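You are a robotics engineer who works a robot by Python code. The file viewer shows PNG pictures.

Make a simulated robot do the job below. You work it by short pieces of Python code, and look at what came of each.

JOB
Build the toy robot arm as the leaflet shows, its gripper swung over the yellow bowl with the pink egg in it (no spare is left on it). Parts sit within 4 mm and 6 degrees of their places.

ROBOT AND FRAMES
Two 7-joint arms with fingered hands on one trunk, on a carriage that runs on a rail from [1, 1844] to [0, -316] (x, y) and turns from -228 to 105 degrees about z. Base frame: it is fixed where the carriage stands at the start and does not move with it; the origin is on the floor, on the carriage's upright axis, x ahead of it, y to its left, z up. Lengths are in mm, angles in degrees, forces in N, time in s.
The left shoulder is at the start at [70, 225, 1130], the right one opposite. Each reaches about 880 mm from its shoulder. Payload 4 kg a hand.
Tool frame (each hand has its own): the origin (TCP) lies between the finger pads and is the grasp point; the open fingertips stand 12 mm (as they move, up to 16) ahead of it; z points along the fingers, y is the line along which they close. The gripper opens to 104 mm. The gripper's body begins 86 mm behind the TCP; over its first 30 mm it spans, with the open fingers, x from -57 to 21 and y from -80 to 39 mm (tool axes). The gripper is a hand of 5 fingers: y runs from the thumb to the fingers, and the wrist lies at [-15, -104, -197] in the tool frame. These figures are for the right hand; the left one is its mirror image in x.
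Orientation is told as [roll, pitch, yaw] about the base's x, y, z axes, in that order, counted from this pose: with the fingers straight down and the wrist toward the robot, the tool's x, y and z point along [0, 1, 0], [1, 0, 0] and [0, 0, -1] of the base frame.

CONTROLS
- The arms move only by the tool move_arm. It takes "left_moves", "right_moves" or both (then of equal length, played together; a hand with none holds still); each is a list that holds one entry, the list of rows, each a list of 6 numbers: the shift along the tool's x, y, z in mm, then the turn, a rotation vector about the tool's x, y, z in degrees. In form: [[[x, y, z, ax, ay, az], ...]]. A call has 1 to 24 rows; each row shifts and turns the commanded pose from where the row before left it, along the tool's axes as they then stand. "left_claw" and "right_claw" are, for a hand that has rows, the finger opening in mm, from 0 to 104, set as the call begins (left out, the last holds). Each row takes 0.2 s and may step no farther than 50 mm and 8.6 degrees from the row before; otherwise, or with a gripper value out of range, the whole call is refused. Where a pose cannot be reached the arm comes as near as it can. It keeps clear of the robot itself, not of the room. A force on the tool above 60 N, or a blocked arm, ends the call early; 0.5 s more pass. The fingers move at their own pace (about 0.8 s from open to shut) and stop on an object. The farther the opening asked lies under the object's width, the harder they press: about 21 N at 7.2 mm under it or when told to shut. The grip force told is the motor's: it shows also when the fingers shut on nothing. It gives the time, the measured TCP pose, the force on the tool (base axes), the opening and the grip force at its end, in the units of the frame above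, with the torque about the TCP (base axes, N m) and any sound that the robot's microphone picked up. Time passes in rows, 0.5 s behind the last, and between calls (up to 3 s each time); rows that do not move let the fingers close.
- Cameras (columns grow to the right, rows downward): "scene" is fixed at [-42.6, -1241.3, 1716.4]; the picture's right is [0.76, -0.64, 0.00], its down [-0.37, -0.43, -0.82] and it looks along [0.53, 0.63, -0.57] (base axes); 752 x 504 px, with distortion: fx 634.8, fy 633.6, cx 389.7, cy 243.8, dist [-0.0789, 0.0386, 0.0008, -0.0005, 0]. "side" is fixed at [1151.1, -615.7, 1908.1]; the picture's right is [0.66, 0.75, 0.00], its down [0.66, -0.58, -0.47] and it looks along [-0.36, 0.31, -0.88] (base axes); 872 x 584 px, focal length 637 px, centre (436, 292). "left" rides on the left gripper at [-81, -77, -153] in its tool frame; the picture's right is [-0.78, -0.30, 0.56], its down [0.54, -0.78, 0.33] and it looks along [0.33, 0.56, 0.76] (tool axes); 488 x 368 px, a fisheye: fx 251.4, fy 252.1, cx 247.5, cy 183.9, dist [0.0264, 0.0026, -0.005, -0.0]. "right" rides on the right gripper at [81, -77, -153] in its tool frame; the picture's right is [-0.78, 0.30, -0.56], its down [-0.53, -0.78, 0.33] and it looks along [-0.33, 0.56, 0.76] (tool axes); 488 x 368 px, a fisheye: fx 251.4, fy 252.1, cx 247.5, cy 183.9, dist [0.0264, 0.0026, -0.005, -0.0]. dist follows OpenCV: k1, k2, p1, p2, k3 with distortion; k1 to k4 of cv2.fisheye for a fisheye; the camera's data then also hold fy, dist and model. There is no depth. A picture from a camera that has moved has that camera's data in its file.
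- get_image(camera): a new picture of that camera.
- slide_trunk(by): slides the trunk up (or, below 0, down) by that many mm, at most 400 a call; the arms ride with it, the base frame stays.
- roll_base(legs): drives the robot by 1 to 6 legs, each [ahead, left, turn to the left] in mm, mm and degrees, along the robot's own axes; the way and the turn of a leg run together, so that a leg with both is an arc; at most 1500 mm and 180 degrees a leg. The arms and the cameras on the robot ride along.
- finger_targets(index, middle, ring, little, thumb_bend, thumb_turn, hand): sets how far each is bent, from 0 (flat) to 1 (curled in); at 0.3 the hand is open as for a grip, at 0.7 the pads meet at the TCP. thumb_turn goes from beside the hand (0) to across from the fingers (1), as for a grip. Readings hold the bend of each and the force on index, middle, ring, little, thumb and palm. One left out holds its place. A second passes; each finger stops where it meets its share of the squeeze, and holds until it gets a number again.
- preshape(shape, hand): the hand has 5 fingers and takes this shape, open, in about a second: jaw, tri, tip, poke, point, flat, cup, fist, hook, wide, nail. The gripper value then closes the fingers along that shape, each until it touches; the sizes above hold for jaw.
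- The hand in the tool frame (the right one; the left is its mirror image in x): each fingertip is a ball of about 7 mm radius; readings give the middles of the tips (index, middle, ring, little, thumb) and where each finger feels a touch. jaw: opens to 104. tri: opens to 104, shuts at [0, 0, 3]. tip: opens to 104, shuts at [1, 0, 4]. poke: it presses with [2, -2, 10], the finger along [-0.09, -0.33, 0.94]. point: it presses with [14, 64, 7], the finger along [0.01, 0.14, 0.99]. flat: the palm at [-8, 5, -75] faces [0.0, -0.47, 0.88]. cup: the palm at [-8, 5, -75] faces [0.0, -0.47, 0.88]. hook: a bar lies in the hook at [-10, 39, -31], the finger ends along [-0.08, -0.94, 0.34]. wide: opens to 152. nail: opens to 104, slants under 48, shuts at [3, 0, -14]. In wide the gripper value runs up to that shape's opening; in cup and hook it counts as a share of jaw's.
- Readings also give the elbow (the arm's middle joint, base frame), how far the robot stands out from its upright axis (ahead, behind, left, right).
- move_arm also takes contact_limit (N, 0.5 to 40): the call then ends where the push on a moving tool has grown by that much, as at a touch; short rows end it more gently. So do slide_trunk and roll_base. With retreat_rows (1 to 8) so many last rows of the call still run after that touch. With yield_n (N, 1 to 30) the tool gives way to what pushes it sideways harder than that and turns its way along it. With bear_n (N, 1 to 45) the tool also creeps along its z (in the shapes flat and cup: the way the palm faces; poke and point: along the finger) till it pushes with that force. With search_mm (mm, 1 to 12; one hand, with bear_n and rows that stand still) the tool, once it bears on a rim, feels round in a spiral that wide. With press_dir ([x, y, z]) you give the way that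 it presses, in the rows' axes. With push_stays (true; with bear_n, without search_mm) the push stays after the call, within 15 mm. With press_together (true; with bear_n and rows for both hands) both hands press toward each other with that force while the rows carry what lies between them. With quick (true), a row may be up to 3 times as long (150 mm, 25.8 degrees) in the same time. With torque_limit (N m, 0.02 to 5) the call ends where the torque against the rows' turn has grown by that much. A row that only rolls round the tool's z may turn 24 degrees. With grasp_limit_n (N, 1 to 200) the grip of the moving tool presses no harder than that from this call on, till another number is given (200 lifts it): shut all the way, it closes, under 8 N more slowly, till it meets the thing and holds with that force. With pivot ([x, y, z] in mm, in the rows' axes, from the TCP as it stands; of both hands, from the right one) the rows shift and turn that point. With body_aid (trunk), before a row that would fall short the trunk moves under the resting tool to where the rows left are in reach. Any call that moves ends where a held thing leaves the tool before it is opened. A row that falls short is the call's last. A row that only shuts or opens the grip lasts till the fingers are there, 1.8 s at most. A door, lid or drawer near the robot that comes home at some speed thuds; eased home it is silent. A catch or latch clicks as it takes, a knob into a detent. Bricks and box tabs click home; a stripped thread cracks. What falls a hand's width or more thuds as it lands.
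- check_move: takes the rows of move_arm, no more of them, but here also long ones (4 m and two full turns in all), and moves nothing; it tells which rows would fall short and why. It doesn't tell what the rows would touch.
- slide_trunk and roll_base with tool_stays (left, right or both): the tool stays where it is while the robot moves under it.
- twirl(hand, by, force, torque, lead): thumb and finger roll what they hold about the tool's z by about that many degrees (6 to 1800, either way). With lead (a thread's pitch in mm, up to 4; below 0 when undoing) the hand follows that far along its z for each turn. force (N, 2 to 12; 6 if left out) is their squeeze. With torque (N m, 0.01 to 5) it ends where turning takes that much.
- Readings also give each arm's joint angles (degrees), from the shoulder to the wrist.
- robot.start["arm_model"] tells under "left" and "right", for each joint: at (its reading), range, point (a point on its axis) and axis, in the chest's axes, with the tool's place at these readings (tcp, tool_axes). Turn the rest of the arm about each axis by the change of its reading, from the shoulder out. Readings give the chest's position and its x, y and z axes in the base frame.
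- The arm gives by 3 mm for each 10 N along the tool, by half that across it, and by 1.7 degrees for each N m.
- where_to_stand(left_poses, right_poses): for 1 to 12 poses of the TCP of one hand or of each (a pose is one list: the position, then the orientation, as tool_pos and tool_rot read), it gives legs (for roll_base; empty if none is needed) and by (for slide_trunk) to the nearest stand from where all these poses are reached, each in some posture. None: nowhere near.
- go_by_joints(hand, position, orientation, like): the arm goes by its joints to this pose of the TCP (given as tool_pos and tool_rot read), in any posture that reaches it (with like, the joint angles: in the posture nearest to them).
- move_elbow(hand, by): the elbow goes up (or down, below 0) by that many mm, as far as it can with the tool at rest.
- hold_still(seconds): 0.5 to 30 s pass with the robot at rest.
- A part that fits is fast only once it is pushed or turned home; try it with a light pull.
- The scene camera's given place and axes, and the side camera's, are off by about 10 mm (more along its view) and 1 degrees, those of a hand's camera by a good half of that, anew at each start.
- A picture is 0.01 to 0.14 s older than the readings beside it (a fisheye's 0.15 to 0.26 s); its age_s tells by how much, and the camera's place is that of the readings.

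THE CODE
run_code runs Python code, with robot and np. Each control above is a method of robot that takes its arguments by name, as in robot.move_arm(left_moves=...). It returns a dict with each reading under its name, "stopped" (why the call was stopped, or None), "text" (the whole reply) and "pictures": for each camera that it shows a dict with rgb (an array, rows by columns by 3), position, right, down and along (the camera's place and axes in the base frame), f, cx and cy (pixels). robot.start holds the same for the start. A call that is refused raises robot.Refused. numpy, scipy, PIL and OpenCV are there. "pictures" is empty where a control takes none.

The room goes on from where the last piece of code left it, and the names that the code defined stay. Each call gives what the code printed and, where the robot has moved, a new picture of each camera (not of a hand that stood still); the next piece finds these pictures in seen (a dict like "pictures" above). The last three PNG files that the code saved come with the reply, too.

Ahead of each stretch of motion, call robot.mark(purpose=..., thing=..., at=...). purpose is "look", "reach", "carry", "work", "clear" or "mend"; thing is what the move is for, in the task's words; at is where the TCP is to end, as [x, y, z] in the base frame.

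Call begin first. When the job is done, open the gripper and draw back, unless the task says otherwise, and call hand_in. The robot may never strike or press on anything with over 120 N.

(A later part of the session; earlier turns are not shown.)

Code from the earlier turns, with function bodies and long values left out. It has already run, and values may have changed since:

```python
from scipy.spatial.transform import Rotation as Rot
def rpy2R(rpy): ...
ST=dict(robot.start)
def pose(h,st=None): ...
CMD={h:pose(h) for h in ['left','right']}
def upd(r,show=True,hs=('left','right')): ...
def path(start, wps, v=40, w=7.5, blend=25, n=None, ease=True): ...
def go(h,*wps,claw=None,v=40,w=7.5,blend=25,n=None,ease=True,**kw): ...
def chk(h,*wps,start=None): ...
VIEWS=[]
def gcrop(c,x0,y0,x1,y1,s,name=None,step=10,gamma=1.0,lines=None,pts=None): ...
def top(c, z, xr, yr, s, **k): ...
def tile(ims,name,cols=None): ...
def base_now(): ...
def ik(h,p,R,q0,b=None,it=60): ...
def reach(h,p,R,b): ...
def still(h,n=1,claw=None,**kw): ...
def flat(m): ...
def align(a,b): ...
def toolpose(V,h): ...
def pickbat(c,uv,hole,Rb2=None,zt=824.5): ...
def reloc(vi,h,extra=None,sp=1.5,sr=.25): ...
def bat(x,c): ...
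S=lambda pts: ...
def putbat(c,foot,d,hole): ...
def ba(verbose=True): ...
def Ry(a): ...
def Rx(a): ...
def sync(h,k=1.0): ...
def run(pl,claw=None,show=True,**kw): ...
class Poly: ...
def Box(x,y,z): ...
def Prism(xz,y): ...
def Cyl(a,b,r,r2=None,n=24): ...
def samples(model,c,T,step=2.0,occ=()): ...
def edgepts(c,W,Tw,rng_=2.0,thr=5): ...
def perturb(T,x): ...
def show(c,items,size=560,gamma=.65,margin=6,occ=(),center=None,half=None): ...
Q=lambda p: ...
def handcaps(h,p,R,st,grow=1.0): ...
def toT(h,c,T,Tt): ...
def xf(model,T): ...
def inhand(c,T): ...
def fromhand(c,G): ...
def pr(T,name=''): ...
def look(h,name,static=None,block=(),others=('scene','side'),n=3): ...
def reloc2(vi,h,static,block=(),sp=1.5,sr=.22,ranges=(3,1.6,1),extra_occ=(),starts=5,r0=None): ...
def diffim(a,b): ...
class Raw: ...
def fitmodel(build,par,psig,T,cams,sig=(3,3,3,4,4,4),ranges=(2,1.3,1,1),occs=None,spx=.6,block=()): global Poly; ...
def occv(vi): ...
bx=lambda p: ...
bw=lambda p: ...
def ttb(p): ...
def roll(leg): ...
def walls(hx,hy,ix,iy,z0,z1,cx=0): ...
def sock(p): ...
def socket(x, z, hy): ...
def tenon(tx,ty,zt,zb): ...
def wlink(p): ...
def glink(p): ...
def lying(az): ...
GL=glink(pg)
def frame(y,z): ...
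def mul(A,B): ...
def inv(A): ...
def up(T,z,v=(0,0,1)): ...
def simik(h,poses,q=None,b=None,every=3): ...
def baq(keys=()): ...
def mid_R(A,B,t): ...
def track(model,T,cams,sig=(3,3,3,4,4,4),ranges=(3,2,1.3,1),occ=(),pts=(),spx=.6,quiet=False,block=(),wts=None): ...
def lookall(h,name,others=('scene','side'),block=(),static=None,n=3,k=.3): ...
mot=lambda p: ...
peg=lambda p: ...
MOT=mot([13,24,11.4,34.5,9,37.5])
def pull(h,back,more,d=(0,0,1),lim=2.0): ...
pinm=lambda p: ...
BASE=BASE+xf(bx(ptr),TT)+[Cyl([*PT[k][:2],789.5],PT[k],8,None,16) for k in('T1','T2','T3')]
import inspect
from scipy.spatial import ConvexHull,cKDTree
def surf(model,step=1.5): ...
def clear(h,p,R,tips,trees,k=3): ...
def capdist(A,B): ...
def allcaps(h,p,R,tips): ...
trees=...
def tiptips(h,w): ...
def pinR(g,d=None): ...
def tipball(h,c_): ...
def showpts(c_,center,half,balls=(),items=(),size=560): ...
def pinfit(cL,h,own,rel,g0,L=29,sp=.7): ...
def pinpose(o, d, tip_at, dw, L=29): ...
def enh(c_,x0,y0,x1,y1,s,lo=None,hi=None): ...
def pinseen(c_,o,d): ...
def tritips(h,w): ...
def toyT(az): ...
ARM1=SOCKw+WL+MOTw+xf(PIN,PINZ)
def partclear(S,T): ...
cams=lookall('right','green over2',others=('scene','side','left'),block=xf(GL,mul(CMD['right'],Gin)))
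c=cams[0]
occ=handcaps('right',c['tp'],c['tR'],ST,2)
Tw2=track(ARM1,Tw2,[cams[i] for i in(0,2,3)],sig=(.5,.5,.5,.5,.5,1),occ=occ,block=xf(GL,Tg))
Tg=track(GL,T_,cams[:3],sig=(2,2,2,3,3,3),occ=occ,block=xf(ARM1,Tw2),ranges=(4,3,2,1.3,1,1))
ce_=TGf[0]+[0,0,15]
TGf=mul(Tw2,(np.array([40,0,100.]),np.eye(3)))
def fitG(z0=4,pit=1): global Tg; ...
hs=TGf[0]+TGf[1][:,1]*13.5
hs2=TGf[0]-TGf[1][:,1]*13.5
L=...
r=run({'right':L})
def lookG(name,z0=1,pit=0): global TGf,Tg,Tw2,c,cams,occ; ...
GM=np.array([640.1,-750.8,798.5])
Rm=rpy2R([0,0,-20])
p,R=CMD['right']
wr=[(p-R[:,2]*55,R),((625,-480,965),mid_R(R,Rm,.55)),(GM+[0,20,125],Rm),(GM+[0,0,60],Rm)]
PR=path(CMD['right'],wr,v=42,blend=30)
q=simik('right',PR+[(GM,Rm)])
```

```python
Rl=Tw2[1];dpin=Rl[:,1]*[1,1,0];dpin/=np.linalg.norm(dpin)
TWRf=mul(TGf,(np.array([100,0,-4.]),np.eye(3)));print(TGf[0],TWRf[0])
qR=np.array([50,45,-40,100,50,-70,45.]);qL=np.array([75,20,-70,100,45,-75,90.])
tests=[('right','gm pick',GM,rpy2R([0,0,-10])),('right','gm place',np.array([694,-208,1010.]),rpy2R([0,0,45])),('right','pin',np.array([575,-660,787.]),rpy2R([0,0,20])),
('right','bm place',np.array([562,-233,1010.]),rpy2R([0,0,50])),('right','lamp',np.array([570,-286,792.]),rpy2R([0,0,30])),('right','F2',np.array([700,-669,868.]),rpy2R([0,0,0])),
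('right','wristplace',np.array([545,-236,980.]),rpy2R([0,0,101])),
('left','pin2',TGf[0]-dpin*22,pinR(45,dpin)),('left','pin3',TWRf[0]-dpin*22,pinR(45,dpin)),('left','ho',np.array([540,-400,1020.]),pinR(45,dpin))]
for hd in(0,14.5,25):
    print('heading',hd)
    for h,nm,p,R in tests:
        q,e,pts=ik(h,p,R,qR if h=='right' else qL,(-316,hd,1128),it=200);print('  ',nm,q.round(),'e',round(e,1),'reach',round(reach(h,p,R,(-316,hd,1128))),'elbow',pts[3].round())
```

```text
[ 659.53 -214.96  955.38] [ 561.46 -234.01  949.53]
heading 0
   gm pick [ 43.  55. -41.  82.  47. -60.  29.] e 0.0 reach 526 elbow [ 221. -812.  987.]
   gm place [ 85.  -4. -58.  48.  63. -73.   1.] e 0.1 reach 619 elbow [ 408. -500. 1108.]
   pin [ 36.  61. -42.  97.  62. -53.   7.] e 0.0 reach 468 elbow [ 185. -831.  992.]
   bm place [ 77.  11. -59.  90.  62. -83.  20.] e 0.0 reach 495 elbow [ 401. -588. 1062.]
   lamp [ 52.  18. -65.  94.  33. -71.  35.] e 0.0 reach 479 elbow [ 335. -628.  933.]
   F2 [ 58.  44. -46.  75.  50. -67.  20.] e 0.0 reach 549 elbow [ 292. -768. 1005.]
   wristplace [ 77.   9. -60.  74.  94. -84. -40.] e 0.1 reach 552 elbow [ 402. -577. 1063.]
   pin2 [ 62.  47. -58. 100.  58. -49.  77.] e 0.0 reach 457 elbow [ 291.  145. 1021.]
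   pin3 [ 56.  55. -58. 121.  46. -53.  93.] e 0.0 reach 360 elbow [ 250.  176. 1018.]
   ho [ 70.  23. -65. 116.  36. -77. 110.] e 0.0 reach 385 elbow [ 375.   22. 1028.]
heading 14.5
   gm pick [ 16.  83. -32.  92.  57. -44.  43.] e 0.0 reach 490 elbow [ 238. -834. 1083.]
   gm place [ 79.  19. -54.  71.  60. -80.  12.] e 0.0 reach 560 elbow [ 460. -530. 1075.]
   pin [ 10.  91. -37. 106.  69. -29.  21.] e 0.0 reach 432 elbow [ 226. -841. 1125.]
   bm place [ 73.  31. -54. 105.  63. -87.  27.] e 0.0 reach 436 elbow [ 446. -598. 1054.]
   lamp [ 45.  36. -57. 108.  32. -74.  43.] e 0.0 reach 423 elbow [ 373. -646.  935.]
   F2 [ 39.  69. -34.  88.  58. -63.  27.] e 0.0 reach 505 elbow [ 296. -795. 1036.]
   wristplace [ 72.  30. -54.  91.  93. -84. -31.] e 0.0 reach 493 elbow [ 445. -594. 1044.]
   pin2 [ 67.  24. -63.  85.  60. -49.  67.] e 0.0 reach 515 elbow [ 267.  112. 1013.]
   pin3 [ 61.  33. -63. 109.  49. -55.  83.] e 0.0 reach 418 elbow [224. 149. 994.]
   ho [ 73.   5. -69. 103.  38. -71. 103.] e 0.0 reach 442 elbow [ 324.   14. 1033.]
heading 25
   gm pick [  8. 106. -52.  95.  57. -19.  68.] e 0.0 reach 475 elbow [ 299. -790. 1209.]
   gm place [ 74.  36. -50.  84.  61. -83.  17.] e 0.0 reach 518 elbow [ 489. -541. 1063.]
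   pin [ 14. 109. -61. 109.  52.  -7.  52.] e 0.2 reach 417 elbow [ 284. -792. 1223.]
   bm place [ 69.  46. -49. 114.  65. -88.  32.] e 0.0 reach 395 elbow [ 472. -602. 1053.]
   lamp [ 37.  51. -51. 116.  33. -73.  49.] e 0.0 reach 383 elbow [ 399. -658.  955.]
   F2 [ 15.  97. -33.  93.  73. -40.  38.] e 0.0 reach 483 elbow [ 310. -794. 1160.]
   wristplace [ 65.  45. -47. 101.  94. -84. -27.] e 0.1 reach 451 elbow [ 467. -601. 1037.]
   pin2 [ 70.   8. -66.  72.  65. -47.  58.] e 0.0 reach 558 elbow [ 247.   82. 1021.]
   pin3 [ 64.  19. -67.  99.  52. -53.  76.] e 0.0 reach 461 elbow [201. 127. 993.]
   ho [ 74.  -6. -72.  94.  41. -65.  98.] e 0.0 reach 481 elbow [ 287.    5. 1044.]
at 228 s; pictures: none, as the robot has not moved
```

```python
p,R=CMD['right']
w1=(p-R[:,2]*30+[-3,0,1],R);w2=(p-R[:,2]*75+[-8,0,35],R)
robot.mark(purpose='clear',thing='green link',at=[float(x) for x in w2[0].round()])
r=run({'right':[CMD['right']]*2+path(CMD['right'],[w1,w2],v=22,blend=12)},{'right':33})
robot.mark(purpose='reach',thing='green motor',at=[640,-751,799])
def roll(leg,**kw):
    r=upd(robot.roll_base(legs=[leg],**kw));b=base_now();print('base',b,r['robot x, y, heading'],r['chest position'])
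    for h in CMD: CMD[h]=pose(h);sync(h)
    return r
r=roll([-34,-207,-10.5],tool_stays='left')
print(r['stopped'],ST['right_joint angles'],ST['left_joint angles'])
```

```text
t 230.5 right [610.4, -304.7, 999.0] [83.6, 66.9, 3.4] F [-0.2, 0.8, 0.8] M [-0.02, -0.01, 0.05] w 35.0 gf 0.1 ff [0.0, 0.0, 0.1, 0.1, 0.0, 0.1]
t 235.4 left [572.9, 116.4, 1025.1] [-29.1, 0.1, 15.2] F [-0.2, -0.7, -0.6] M [0.02, 0.0, -0.02] w 23.6 gf 0.0 ff [0.0, 0.1, 0.0, 0.0, 0.1, 0.0]
t 235.4 right [563.7, -623.8, 997.0] [83.5, 66.8, -6.9] F [-0.2, -0.5, 0.1] M [-0.03, 0.0, -0.03] w 35.0 gf 0.0 ff [0.0, 0.0, 0.1, 0.0, 0.0, 0.0]
base (np.float64(-316.0), np.float64(4.048468990032745), np.float64(1125.9)) [-2.6, -316.3, 4.3] [0.7, -316.0, 1125.9]
sync left measured-cmd [1.08 0.02 0.29] [ 0.03  0.01 -0.02]
sync right measured-cmd [ 0.06 -0.64 -0.04] [-0.    0.02 -0.07]
None [28.0, 53.7, 2.1, 87.1, 102.1, -93.0, 93.7] [83.7, 75.2, -71.2, 92.5, 93.0, -57.3, 37.2]
at 235 s; pictures: scene, right, left, side
```

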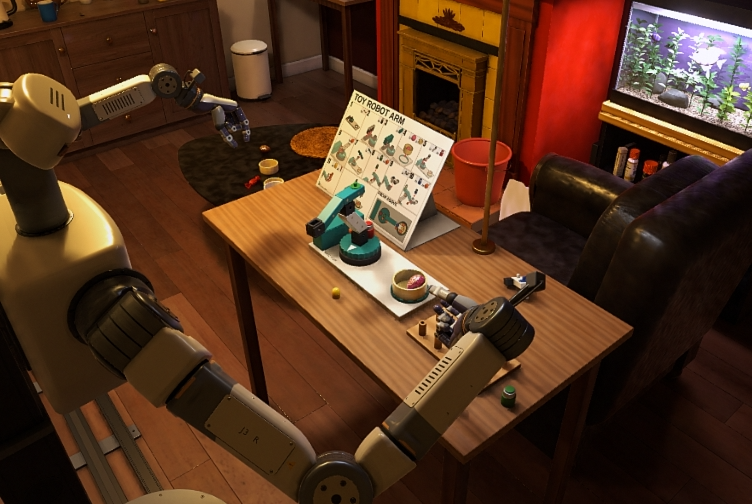

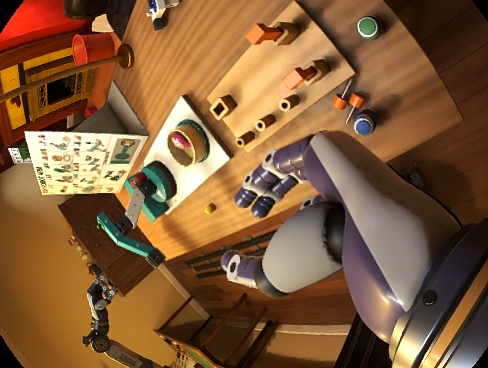

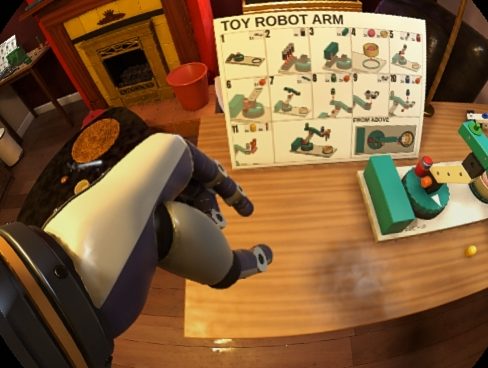

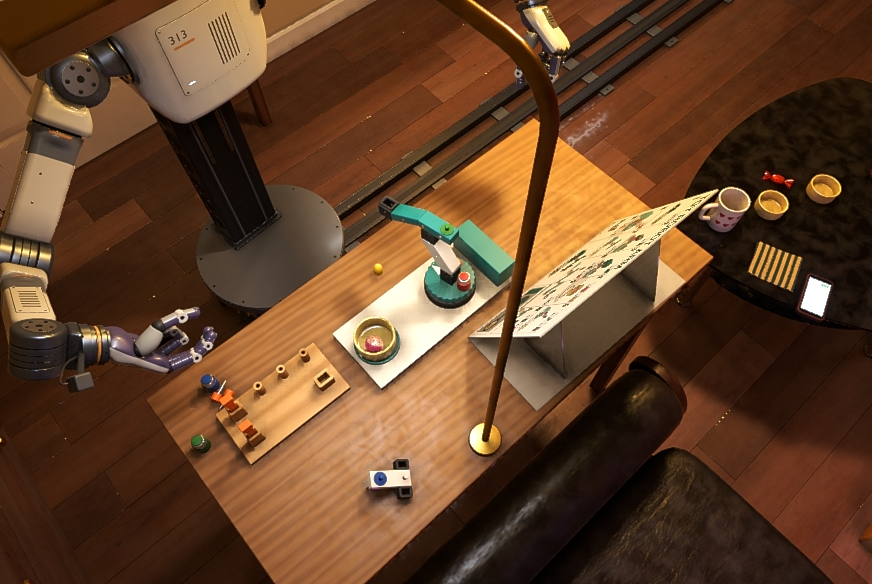

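```python
ARM2=ARM1+xf(GL,(np.array([40,0,100.]),np.eye(3)))
TOY=xf(ARM2,Tw2);STATIC=BASE+TOY;trees['toy']=cKDTree(surf(TOY))
cams=lookall('right','tray overview',others=('scene','side','left'));c=cams[0];VTR=len(VIEWS)-1
print(c['position'])
Tw3=track(ARM1,Tw2,[cams[1],cams[2],cams[3]],sig=(.5,.5,.5,.5,.5,1));pr(Tw3)
TGf=mul(Tw3,(np.array([40,0,100.]),np.eye(3)))
Tg=track(GL,TGf,cams,sig=(1,1,1,2,2,2),block=xf(ARM1,Tw3));pr(mul(inv(TGf),Tg))
im=top(c,787,(525,675),(-775,-625),6)
tile([im,gcrop(c,235,5,395,145,6,step=20)],'a.png')
```

```text
reloc2 [-0.07 -2.02  1.1  -0.25  0.08  0.1 ] n 923 scores [538, 538, 538, 537, 537]
reloc2 [-0.59 -1.75 -0.41  0.09 -0.14 -0.05] n 850 scores [309, 309, 309, 309, 308]
seen-cmd [-0.07 -2.02  1.1 ]
[ 601.12 -772.22 1104.27]
track [-0.17 -0.1  -0.16  0.06  0.2   0.05] +- [0.1  0.12 0.1  0.15 0.09 0.22] n/med [(315, 0.29), (376, 0.31), (319, 0.3)]
 [ 700.41 -206.94  855.98] [  -0.18    0.88 -168.96]
track [ 0.21  0.39  0.33  0.42 -0.65  0.46] +- [0.1  0.17 0.09 0.32 0.11 0.12] n/med [(255, 0.32), (316, 0.22), (385, 0.19), (109, 0.44)]
 [-0.28 -0.34  0.33] [-0.29  0.72  0.45]
at 235 s; pictures: a.png
```

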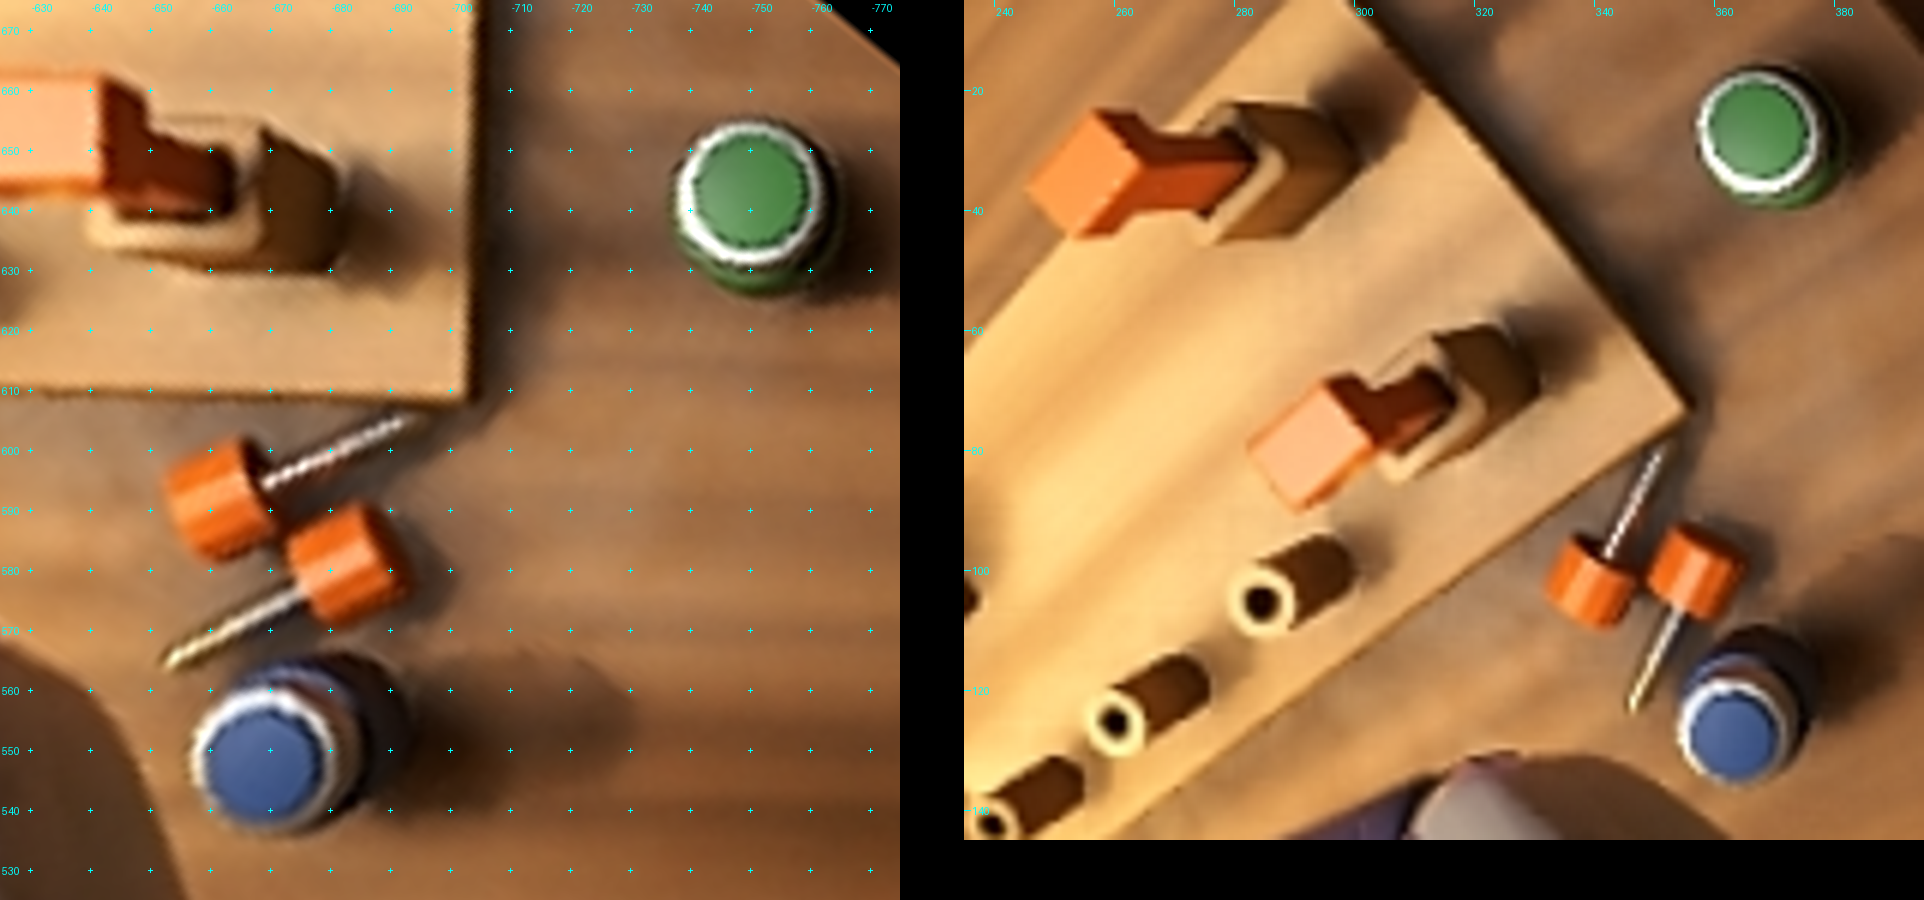

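```python
I3=np.eye(3)
Tgm=track(MOT,(np.array([640,-751,779.]),I3),cams[:3],sig=(2,2,.3,.1,.1,.01));pr(Tgm)
Tbm=track(MOT,(np.array([553,-678,779.]),I3),[cams[0],cams[2]],sig=(2,2,.3,.1,.1,.01));pr(Tbm)
OBS=[Box((628,654),(-682,-656),(779,877)),Box((687,713),(-682,-656),(779,877))]
trees['fing']=cKDTree(surf(OBS,2.5))
GM=Tgm[0]+[0,0,19.5];Rm=rpy2R([0,0,8])
p,R=CMD['right']
wr=[(GM+[-12,0,150],mid_R(R,Rm,.8)),(GM+[0,0,75],Rm)]
PR=path(CMD['right'],wr,v=40,blend=30);PR+=path(PR[-1],[(GM+[0,0,38],Rm)],v=13)
q=simik('right',PR+[(GM,Rm)])
for b in PR[::2]: print(b[0].round(),clear('right',*b,tritips('right',46),trees,1))
print(chk('right',*wr,(GM,Rm)))
```

```text
track [-0.56 -0.96 -0.44  0.    0.    0.  ] +- [0.11 0.11 0.19 0.1  0.1  0.01] n/med [(101, 0.36), (113, 0.28), (105, 0.44)]
 [ 639.44 -751.96  778.56] [0. 0. 0.]
track [-0.56  0.09 -0.46 -0.02 -0.02  0.  ] +- [0.13 0.13 0.26 0.1  0.1  0.01] n/med [(103, 0.27), (107, 0.44)]
 [ 552.44 -677.91  778.54] [-0.02 -0.02  0.  ]
[ 567. -631.  995.] [ 31.  57.  -4.  85. 104. -91.  88.] e 0 elbow [ 217. -812.  977.] wrist [ 513. -820. 1101.]
[ 583. -663.  982.] [ 47.  63. -24.  77. 103. -90.  66.] e 0 elbow [ 236. -825. 1029.] wrist [ 541. -829. 1126.]
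[ 599. -694.  970.] [ 58.  64. -38.  73.  96. -88.  46.] e 0 elbow [ 249. -826. 1056.] wrist [ 558. -828. 1145.]
[ 615. -726.  958.] [ 63.  65. -44.  73.  89. -83.  28.] e 0 elbow [ 252. -827. 1069.] wrist [ 561. -821. 1153.]
[ 630. -752.  933.] [ 61.  67. -46.  77.  81. -73.  14.] e 0 elbow [ 241. -833. 1067.] wrist [ 553. -808. 1136.]
[ 639. -752.  873.] [ 52.  69. -48.  84.  73. -57.   7.] e 0 elbow [ 223. -838. 1052.] wrist [ 538. -781. 1070.]
[ 639. -752.  841.] [ 49.  68. -49.  83.  72. -53.   7.] e 0 elbow [ 222. -836. 1043.] wrist [ 538. -781. 1038.]
[ 639. -752.  798.] [ 45.  66. -51.  80.  71. -48.   6.] e 0 elbow [ 223. -832. 1029.] wrist [ 538. -781.  995.]
[ 567. -631.  995.] {'toy': [(373.0, 'thD')], 'base': [(133.5, 'midM')], 'tt': [(406.0, 'idxD')], 'fing': [(77.7, 'midP')]}
[ 578. -652.  986.] {'toy': [(390.2, 'thD')], 'base': [(132.7, 'midM')], 'tt': [(421.5, 'idxD')], 'fing': [(70.2, 'midP')]}
[ 588. -673.  978.] {'toy': [(409.0, 'thD')], 'base': [(135.9, 'midD')], 'tt': [(437.5, 'idxD')], 'fing': [(66.2, 'midM')]}
[ 599. -694.  970.] {'toy': [(429.6, 'thD')], 'base': [(141.2, 'midD')], 'tt': [(453.7, 'idxD')], 'fing': [(65.9, 'midD')]}
[ 609. -716.  962.] {'toy': [(452.0, 'thD')], 'base': [(146.9, 'midD')], 'tt': [(469.7, 'idxD')], 'fing': [(71.0, 'midD')]}
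[ 620. -737.  954.] {'toy': [(476.1, 'thD')], 'base': [(147.8, 'midD')], 'tt': [(485.5, 'idxD')], 'fing': [(76.3, 'idxD')]}
[ 630. -752.  933.] {'toy': [(458.3, 'cam')], 'base': [(135.0, 'idxD')], 'tt': [(492.6, 'idxD')], 'fing': [(71.6, 'idxD')]}
[ 638. -752.  883.] {'toy': [(421.1, 'cam')], 'base': [(88.5, 'idxD')], 'tt': [(476.5, 'cam')], 'fing': [(51.3, 'idxM')]}
[ 639. -752.  866.] {'toy': [(414.5, 'cam')], 'base': [(72.6, 'idxD')], 'tt': [(466.2, 'cam')], 'fing': [(46.9, 'idxM')]}
[ 639. -752.  841.] {'toy': [(411.8, 'cam')], 'base': [(51.4, 'idxD')], 'tt': [(457.3, 'cam')], 'fing': [(43.9, 'idxP')]}
every row is in reach
right fingertips at the last pose, as now bent (base frame): [[662.0, -741.0, 794.0], [664.0, -758.0, 794.0], [636.0, -778.0, 853.0], [636.0, -790.0, 860.0], [615.0, -756.0, 795.0]]
at 235 s; pictures: scene, side
```

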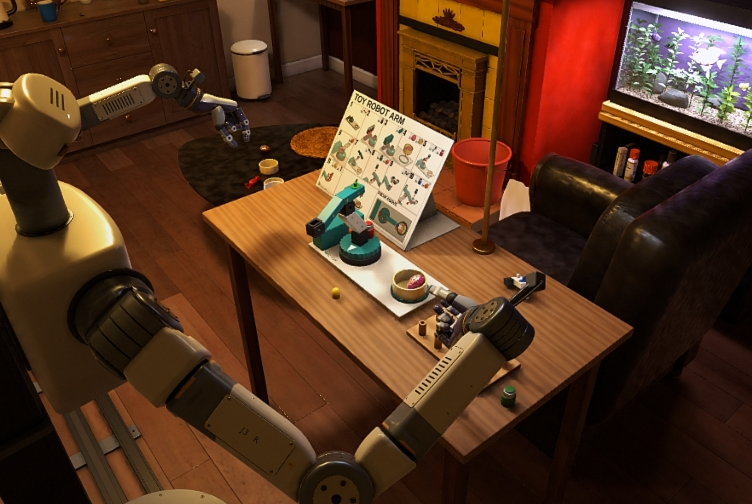

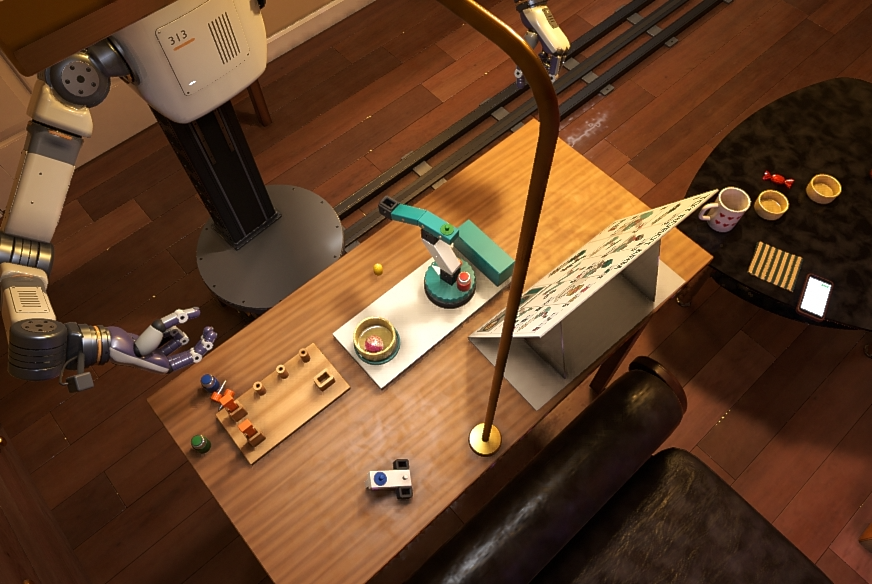

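```python
robot.mark(purpose='reach',thing='green motor',at=[float(x) for x in GM.round()])
r=run({'right':PR},{'right':46})
print(ST['right_joint angles'])
cams=lookall('right','gm above',others=('scene','side'));c=cams[0];VGM=len(VIEWS)-1
occ=handcaps('right',c['tp'],c['tR'],ST,2)
Tgm2=track(MOT,Tgm,[c],sig=(2,2,.3,.1,.1,.01),occ=occ);pr(Tgm2);print(inhand(c,Tgm2)[0])
tile([show(c,[(MOT,Tgm2)],half=45,size=700),top(c,787,(535,625),(-715,-625),8)],'a.png')
```

```text
t 239.8 right [639.1, -752.6, 836.4] [0.3, 0.1, 7.8] F [-0.2, -0.4, -0.8] M [0.03, 0.0, 0.0] w 45.7 gf 0.1 ff [0.0, 0.0, 0.1, 0.1, 0.1, 0.0]
[33.4, 58.2, -21.2, 82.3, 61.2, -64.3, 0.6]
Traceback (most recent call last):
  File "code134", line 5, in <module>
    cams=lookall('right','gm above',others=('scene','side'));c=cams[0];VGM=len(VIEWS)-1
  File "code76", line 8, in lookall
    out.append(reloc2(vi,hh,static or STATIC,list(block)+TTAB,extra_occ=handcaps(oh,*pose(oh),ST,5)))
               ~~~~~~^^^^^^^^^^^^^^^^^^^^^^^^^^^^^^^^^^^^^^^^^^^^^^^^^^^^^^^^^^^^^^^^^^^^^^^^^^^^^^^
  File "code48", line 3, in reloc2
    vi=vi%len(VIEWS);ob=[o for o in OBS if o[0]==vi and o[1]==h and o[2] in PT]
                                           ~^^^
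TypeError: 'Poly' object is not subscriptable
at 240 s; pictures: scene, right, side
```

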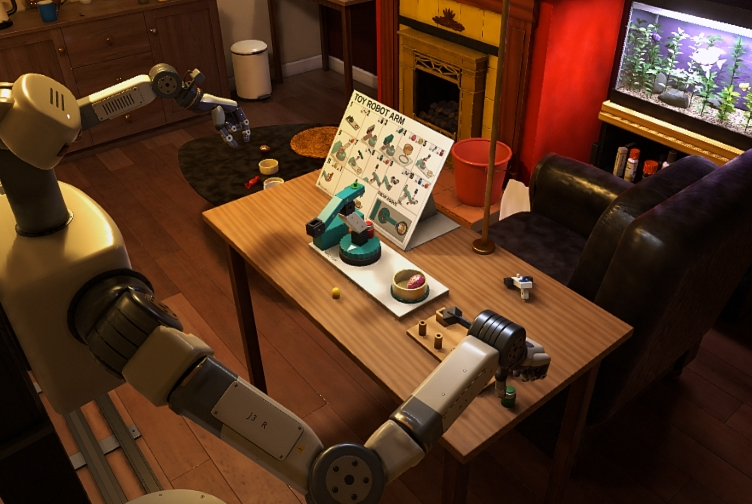

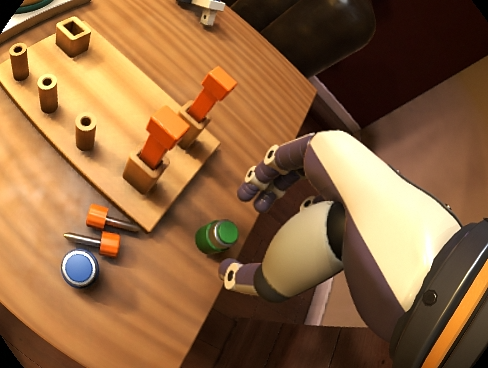

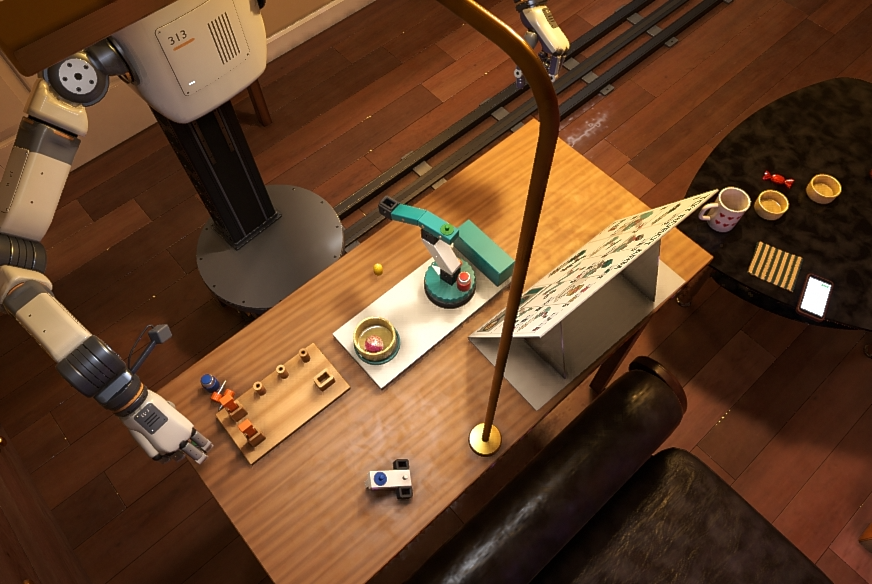

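```python
FOBS=OBS;OBS=[]
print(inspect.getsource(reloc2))
cams=lookall('right','gm above',others=('scene','side'),static=STATIC+xf(MOT,Tbm),block=FOBS);c=cams[0];VGM=len(VIEWS)-1
occ=handcaps('right',c['tp'],c['tR'],ST,2)
Tgm2=track(MOT,Tgm,[c],sig=(2,2,.3,.1,.1,.01),occ=occ);pr(Tgm2);print(inhand(c,Tgm2)[0])
tile([show(c,[(MOT,Tgm2)],half=45,size=700),top(c,787,(535,625),(-715,-625),8)],'a.png')
```

```text
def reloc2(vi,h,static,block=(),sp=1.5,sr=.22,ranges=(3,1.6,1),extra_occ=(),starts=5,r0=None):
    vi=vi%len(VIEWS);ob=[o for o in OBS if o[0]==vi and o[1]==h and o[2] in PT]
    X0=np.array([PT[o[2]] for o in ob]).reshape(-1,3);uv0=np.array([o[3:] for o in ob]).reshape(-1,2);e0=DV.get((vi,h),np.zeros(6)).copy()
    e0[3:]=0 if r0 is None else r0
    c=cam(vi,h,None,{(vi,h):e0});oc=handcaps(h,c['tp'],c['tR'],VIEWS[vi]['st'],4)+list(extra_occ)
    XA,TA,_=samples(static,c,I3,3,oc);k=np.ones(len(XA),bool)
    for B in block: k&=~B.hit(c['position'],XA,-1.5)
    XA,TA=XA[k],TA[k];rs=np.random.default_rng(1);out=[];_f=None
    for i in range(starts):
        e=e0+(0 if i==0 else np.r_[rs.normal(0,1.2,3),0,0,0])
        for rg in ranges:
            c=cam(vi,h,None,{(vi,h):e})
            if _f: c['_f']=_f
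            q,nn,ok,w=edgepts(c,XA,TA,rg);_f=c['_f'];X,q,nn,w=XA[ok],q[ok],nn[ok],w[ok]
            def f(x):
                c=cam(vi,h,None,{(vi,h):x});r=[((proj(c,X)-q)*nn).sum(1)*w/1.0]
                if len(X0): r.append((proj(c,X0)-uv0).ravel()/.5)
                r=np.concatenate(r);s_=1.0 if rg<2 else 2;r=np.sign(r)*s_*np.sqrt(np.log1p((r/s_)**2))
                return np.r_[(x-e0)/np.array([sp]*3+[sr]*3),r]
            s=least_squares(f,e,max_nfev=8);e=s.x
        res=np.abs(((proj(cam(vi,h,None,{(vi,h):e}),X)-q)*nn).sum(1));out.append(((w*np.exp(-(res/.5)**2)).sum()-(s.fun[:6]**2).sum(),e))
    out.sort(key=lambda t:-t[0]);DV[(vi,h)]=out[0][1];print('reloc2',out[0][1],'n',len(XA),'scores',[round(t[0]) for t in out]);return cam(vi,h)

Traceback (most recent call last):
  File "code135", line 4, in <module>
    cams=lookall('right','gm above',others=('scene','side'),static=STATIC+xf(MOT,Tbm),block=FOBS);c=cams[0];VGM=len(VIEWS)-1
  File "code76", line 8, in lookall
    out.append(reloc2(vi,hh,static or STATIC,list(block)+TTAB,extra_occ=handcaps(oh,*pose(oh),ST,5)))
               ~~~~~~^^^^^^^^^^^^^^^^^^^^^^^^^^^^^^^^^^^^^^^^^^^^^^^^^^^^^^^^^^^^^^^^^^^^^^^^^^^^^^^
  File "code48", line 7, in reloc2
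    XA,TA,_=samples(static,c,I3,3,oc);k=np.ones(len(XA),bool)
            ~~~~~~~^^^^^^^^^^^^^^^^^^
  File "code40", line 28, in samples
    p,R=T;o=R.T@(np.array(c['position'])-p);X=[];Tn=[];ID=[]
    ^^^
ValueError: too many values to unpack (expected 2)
at 240 s; pictures: none, as the robot has not moved
```

```python
import types,dis
I3=(np.zeros(3),np.eye(3));E3=np.eye(3)
def gl(co):
    s={i.argval for i in dis.get_instructions(co) if i.opname=='LOAD_GLOBAL'}
    for k in co.co_consts:
        if isinstance(k,types.CodeType): s|=gl(k)
    return s
used=set()
for n_,f_ in list(globals().items()):
    if isinstance(f_,types.FunctionType) and f_.__code__.co_filename.startswith('code'):
        if n_ in('go','run','path','still','pull','chk','roll','sync','upd','simik','ik','fk','reach','keep','cam','lookall','track','fitmodel','show','handcaps','gcrop','top','planeview','tile','samples','edgepts','reloc2','proj','ray','tri','toolpose','pose','tochest','rows_from','xf','Cyl','Box','Prism','onz'):
            used|={x for x in gl(f_.__code__) if x in globals() and not callable(globals()[x]) and not isinstance(globals()[x],types.ModuleType)}
print(sorted(used))
cams=lookall('right','gm above',others=('scene','side'),static=STATIC+xf(MOT,Tbm),block=FOBS);c=cams[0];VGM=len(VIEWS)-1
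occ=handcaps('right',c['tp'],c['tR'],ST,2)
Tgm2=track(MOT,Tgm,[c],sig=(2,2,.3,.1,.1,.01),occ=occ);pr(Tgm2);print(inhand(c,Tgm2)[0])
tile([show(c,[(MOT,Tgm2)],half=45,size=700),top(c,787,(535,625),(-715,-625),8)],'a.png')
```

```text
['CAL', 'CMD', 'DV', 'I3', 'KM', 'LOG', 'MNT0', 'OBS', 'PT', 'ST', 'STATIC', 'TTAB', 'VIEWS', 'robot']
reloc2 [ 0.29  0.3  -1.26 -0.04 -0.1   0.06] n 1230 scores [293, 288, 288, 286, 262]
seen-cmd [-0.21 -0.93 -0.77]
track [ 0.06  2.6   0.07 -0.    0.04  0.  ] +- [0.17 0.13 0.29 0.1  0.1  0.01] n/med [(117, 0.34)]
 [ 639.5  -749.36  778.63] [-0.    0.04  0.  ]
[ 3.29  0.74 56.67]
at 240 s; pictures: a.png
```

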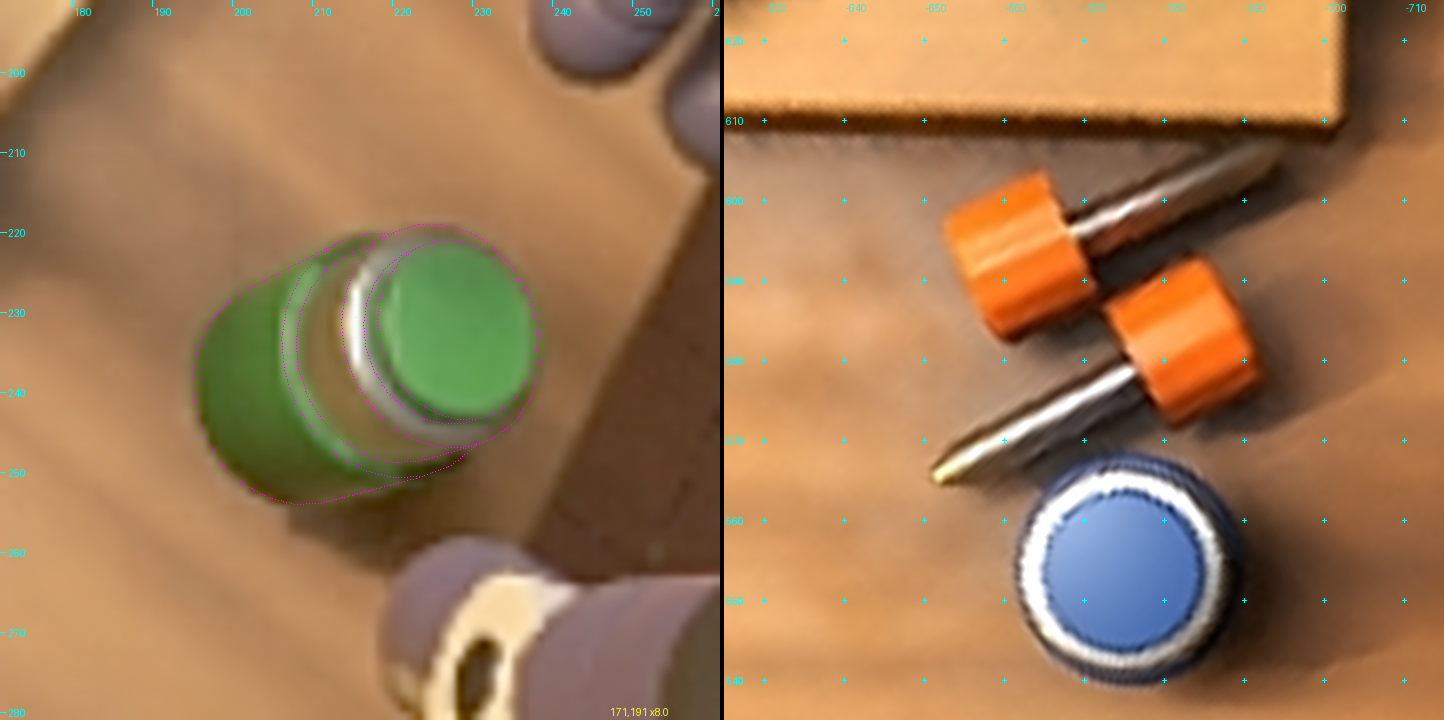

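```python
p,R=CMD['right'];p1=p+R@np.array([3.1,0.7,37.3])
r=go('right',(p+R@np.array([3.1,.7,10]),R),(p1,R),v=12,blend=5,contact_limit=5)
r=still('right',3,claw=0,grasp_limit_n=16)
print(ST['right_fingertips'],r.get('right_touch'))
cams=lookall('right','gm gripped',others=('side',),static=STATIC+xf(MOT,Tbm),block=FOBS);c=cams[0];VGM2=len(VIEWS)-1
occ=handcaps('right',c['tp'],c['tR'],ST,2)
Tgm3=track(MOT,Tgm2,[c],sig=(2,2,.5,2,2,.01),occ=occ);pr(Tgm3);Gm=inhand(c,Tgm3);print(Gm)
# the peg on the green link, from the close views taken while the link was held
def pegm(par): return [Cyl((par[0],par[1],33.2),(par[0],par[1],34.2),12),Cyl((par[0],par[1],34.2),(par[0],par[1],par[2]),par[3])]
tile([show(c,[(MOT,Tgm3)],half=45,size=700)],'a.png')
```

```text
t 241.7 right [640.6, -751.3, 799.1] [0.3, 0.1, 7.8] F [0.1, 0.5, -0.8] M [-0.01, 0.03, -0.01] w 45.7 gf 0.1 ff [0.0, 0.1, 0.0, 0.0, 0.0, 0.0]
t 243.7 right [640.6, -751.3, 799.2] [0.3, 0.1, 7.8] F [-0.7, -0.2, -0.4] M [0.0, 0.0, -0.01] w 20.0 gf 11.0 ff [4.3, 5.4, 0.0, 0.0, 10.3, 0.1]
[[9.6, 15.3, 3.7], [-8.8, 15.7, 4.4], [-24.7, -6.8, -60.1], [-36.6, -8.2, -66.4], [0.3, -18.3, 2.8]] [[6.8, 10.9, 4.0], [-7.3, 10.7, 3.7], None, None, [0.3, -14.1, 3.8]]
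reloc2 [-0.8   0.78 -0.52 -0.49  0.15  0.01] n 1240 scores [273, 271, 270, 265, 259]
seen-cmd [-0.61 -1.66 -0.37]
track [ 0.11 -1.72  0.16 -2.37  1.4  -0.  ] +- [0.4  0.31 0.47 0.52 0.66 0.01] n/med [(67, 0.33)]
 [ 639.61 -751.08  778.79] [-2.37  1.44 -0.03]
(array([-0.62,  0.53, 19.61]), array([[-0.14,  0.99,  0.03],
       [ 0.99,  0.14,  0.03],
       [ 0.02,  0.04, -1.  ]]))
at 244 s; pictures: scene, right, side, a.png
```

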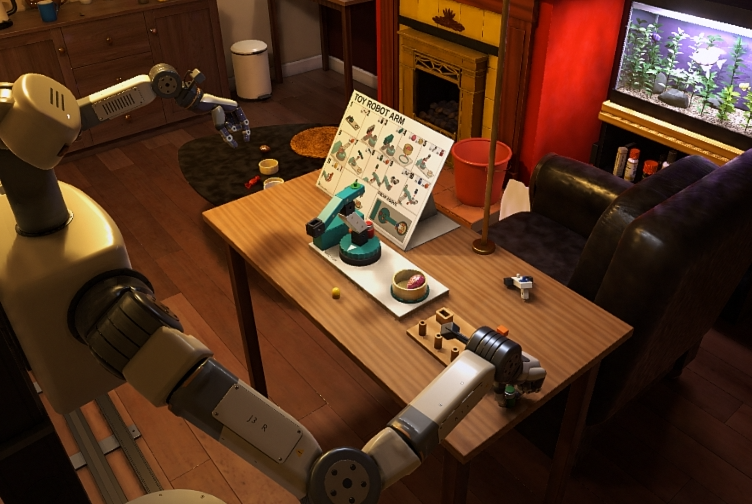

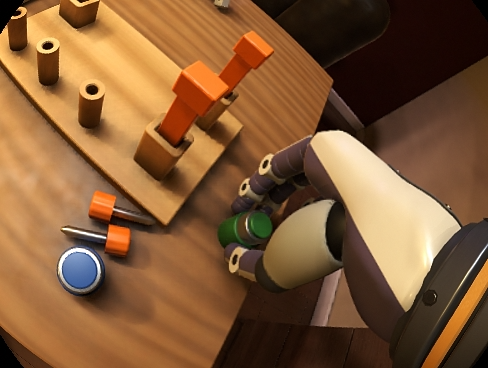

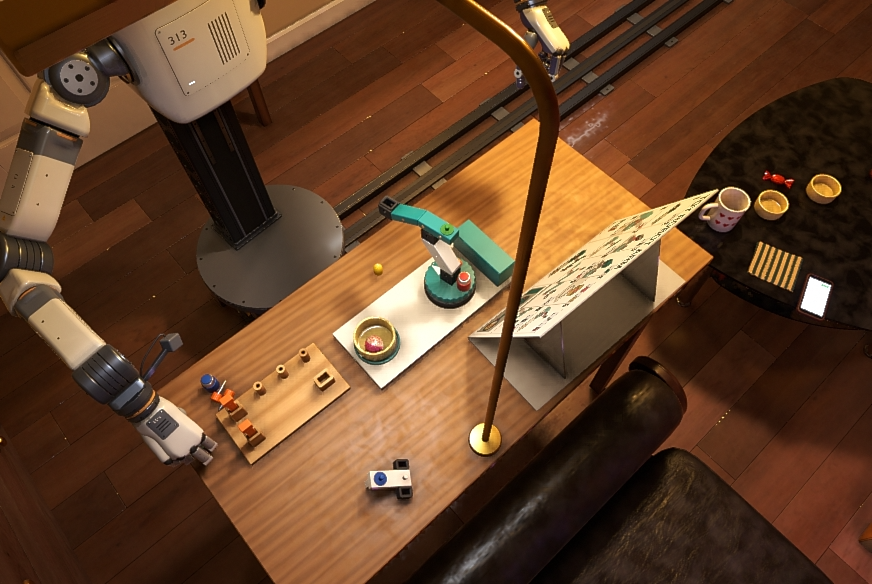

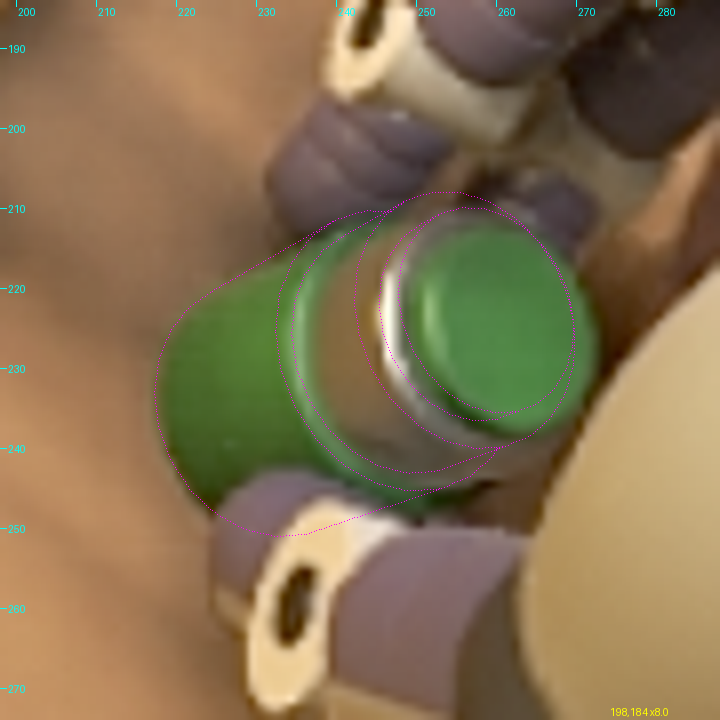

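```python
Gm=(np.array([-.3,.3,20.]),Gm[1]);Gm=(Gm[0],align(Gm[1][:,2],np.array([0,0,-1.]))@Gm[1])
peg=mul(Tg,(np.array([-35.5,0,34.2]),E3));pr(peg)
Rp2=align(np.array([0,0,1.]),peg[1][:,2])@rpy2R([0,0,35])
Tpl=(peg[0]-Rp2@Gm[0],Rp2)
p,R=CMD['right']
wr=[(p+[0,0,125],R),((675,-400,1050),mid_R(R,Rp2,.7)),up(Tpl,48)]
PR=path(CMD['right'],wr,v=44,blend=35);PR+=path(PR[-1],[up(Tpl,19)],v=12)
simik('right',PR+[Tpl]);MOTs=surf(MOT,3)
for b in PR[::2]: print(b[0].round(),partclear(MOTs,mul(b,Gm)),clear('right',*b,tritips('right',20),trees,1)['fing'])
s=chk('right',*wr,Tpl);print(s)
if s.startswith('every'):
    robot.mark(purpose='carry',thing='green motor',at=[float(x) for x in Tpl[0].round()])
    r=run({'right':PR})
```

```text
[ 693.81 -208.2   990.86] [  -0.46    1.6  -168.51]
[ 640. -749.  825.] [ 32.  58. -22.  82.  60. -63.   1.] e 0 elbow [ 222. -810.  977.] wrist [ 538. -778. 1022.]
[ 643. -720.  934.] [ 46.  59. -25.  87.  63. -76.   5.] e 0 elbow [ 249. -813. 1014.] wrist [ 542. -753. 1131.]
[ 655. -600.  978.] [ 60.  51. -36.  92.  61. -82.  14.] e 0 elbow [ 305. -777. 1027.] wrist [ 557. -643. 1174.]
[ 667. -478. 1022.] [ 74.  39. -49.  90.  61. -85.  20.] e 0 elbow [ 365. -721. 1062.] wrist [ 574. -534. 1217.]
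[ 679. -355. 1052.] [ 84.  25. -58.  80.  62. -83.  23.] e 0 elbow [ 409. -641. 1102.] wrist [ 591. -420. 1247.]
[ 691. -226. 1058.] [ 90.   7. -63.  62.  62. -77.  20.] e 0 elbow [ 426. -534. 1132.] wrist [ 608. -299. 1252.]
[ 693. -208. 1043.] [ 90.   5. -66.  59.  64. -74.  21.] e 0 elbow [ 426. -523. 1132.] wrist [ 611. -283. 1238.]
[ 693. -208. 1011.] [ 87.   6. -69.  61.  63. -71.  22.] e 0 elbow [ 426. -530. 1117.] wrist [ 611. -283. 1205.]
[ 640. -749.  825.] {'toy': 504.5, 'base': 35.3, 'tt': 485.8, 'fing': 54.0} [(42.5, 'idxP')]
[ 640. -745.  908.] {'toy': 491.4, 'base': 102.8, 'tt': 485.7, 'fing': 52.0} [(52.2, 'idxD')]
[ 647. -680.  949.] {'toy': 428.0, 'base': 116.3, 'tt': 427.8, 'fing': 51.5} [(60.6, 'idxD')]
[ 655. -600.  978.] {'toy': 350.4, 'base': 135.5, 'tt': 358.4, 'fing': 91.7} [(102.8, 'thD')]
[ 663. -519. 1007.] {'toy': 272.9, 'base': 164.8, 'tt': 297.9, 'fing': 166.1} [(174.7, 'thD')]
[ 671. -438. 1036.] {'toy': 197.1, 'base': 204.1, 'tt': 253.0, 'fing': 248.2} [(254.3, 'thD')]
[ 679. -355. 1052.] {'toy': 122.4, 'base': 236.7, 'tt': 219.2, 'fing': 327.7} [(332.0, 'thD')]
[ 687. -269. 1056.] {'toy': 56.7, 'base': 220.7, 'tt': 204.2, 'fing': 406.9} [(409.3, 'thD')]
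[ 693. -208. 1059.] {'toy': 40.6, 'base': 197.9, 'tt': 206.5, 'fing': 463.9} [(464.3, 'th2')]
[ 693. -208. 1043.] {'toy': 25.1, 'base': 183.2, 'tt': 191.0, 'fing': 458.7} [(456.1, 'wrist')]
[ 693. -208. 1030.] {'toy': 11.6, 'base': 170.4, 'tt': 177.5, 'fing': 454.6} [(448.3, 'wrist')]
every row is in reach
right fingertips at the last pose, as now bent (base frame): [[701.0, -194.0, 1008.0], [711.0, -208.0, 1008.0], [701.0, -235.0, 1071.0], [706.0, -245.0, 1077.0], [678.0, -220.0, 1008.0]]
t 248.4 right [692.1, -210.2, 1028.9] [-0.1, -1.7, 34.6] F [-0.3, 1.2, -0.5] M [0.03, -0.01, 0.01] w 19.6 gf 16.1 ff [6.6, 8.0, 0.0, 0.0, 14.0, 0.0]
at 248 s; pictures: scene, right, side
```

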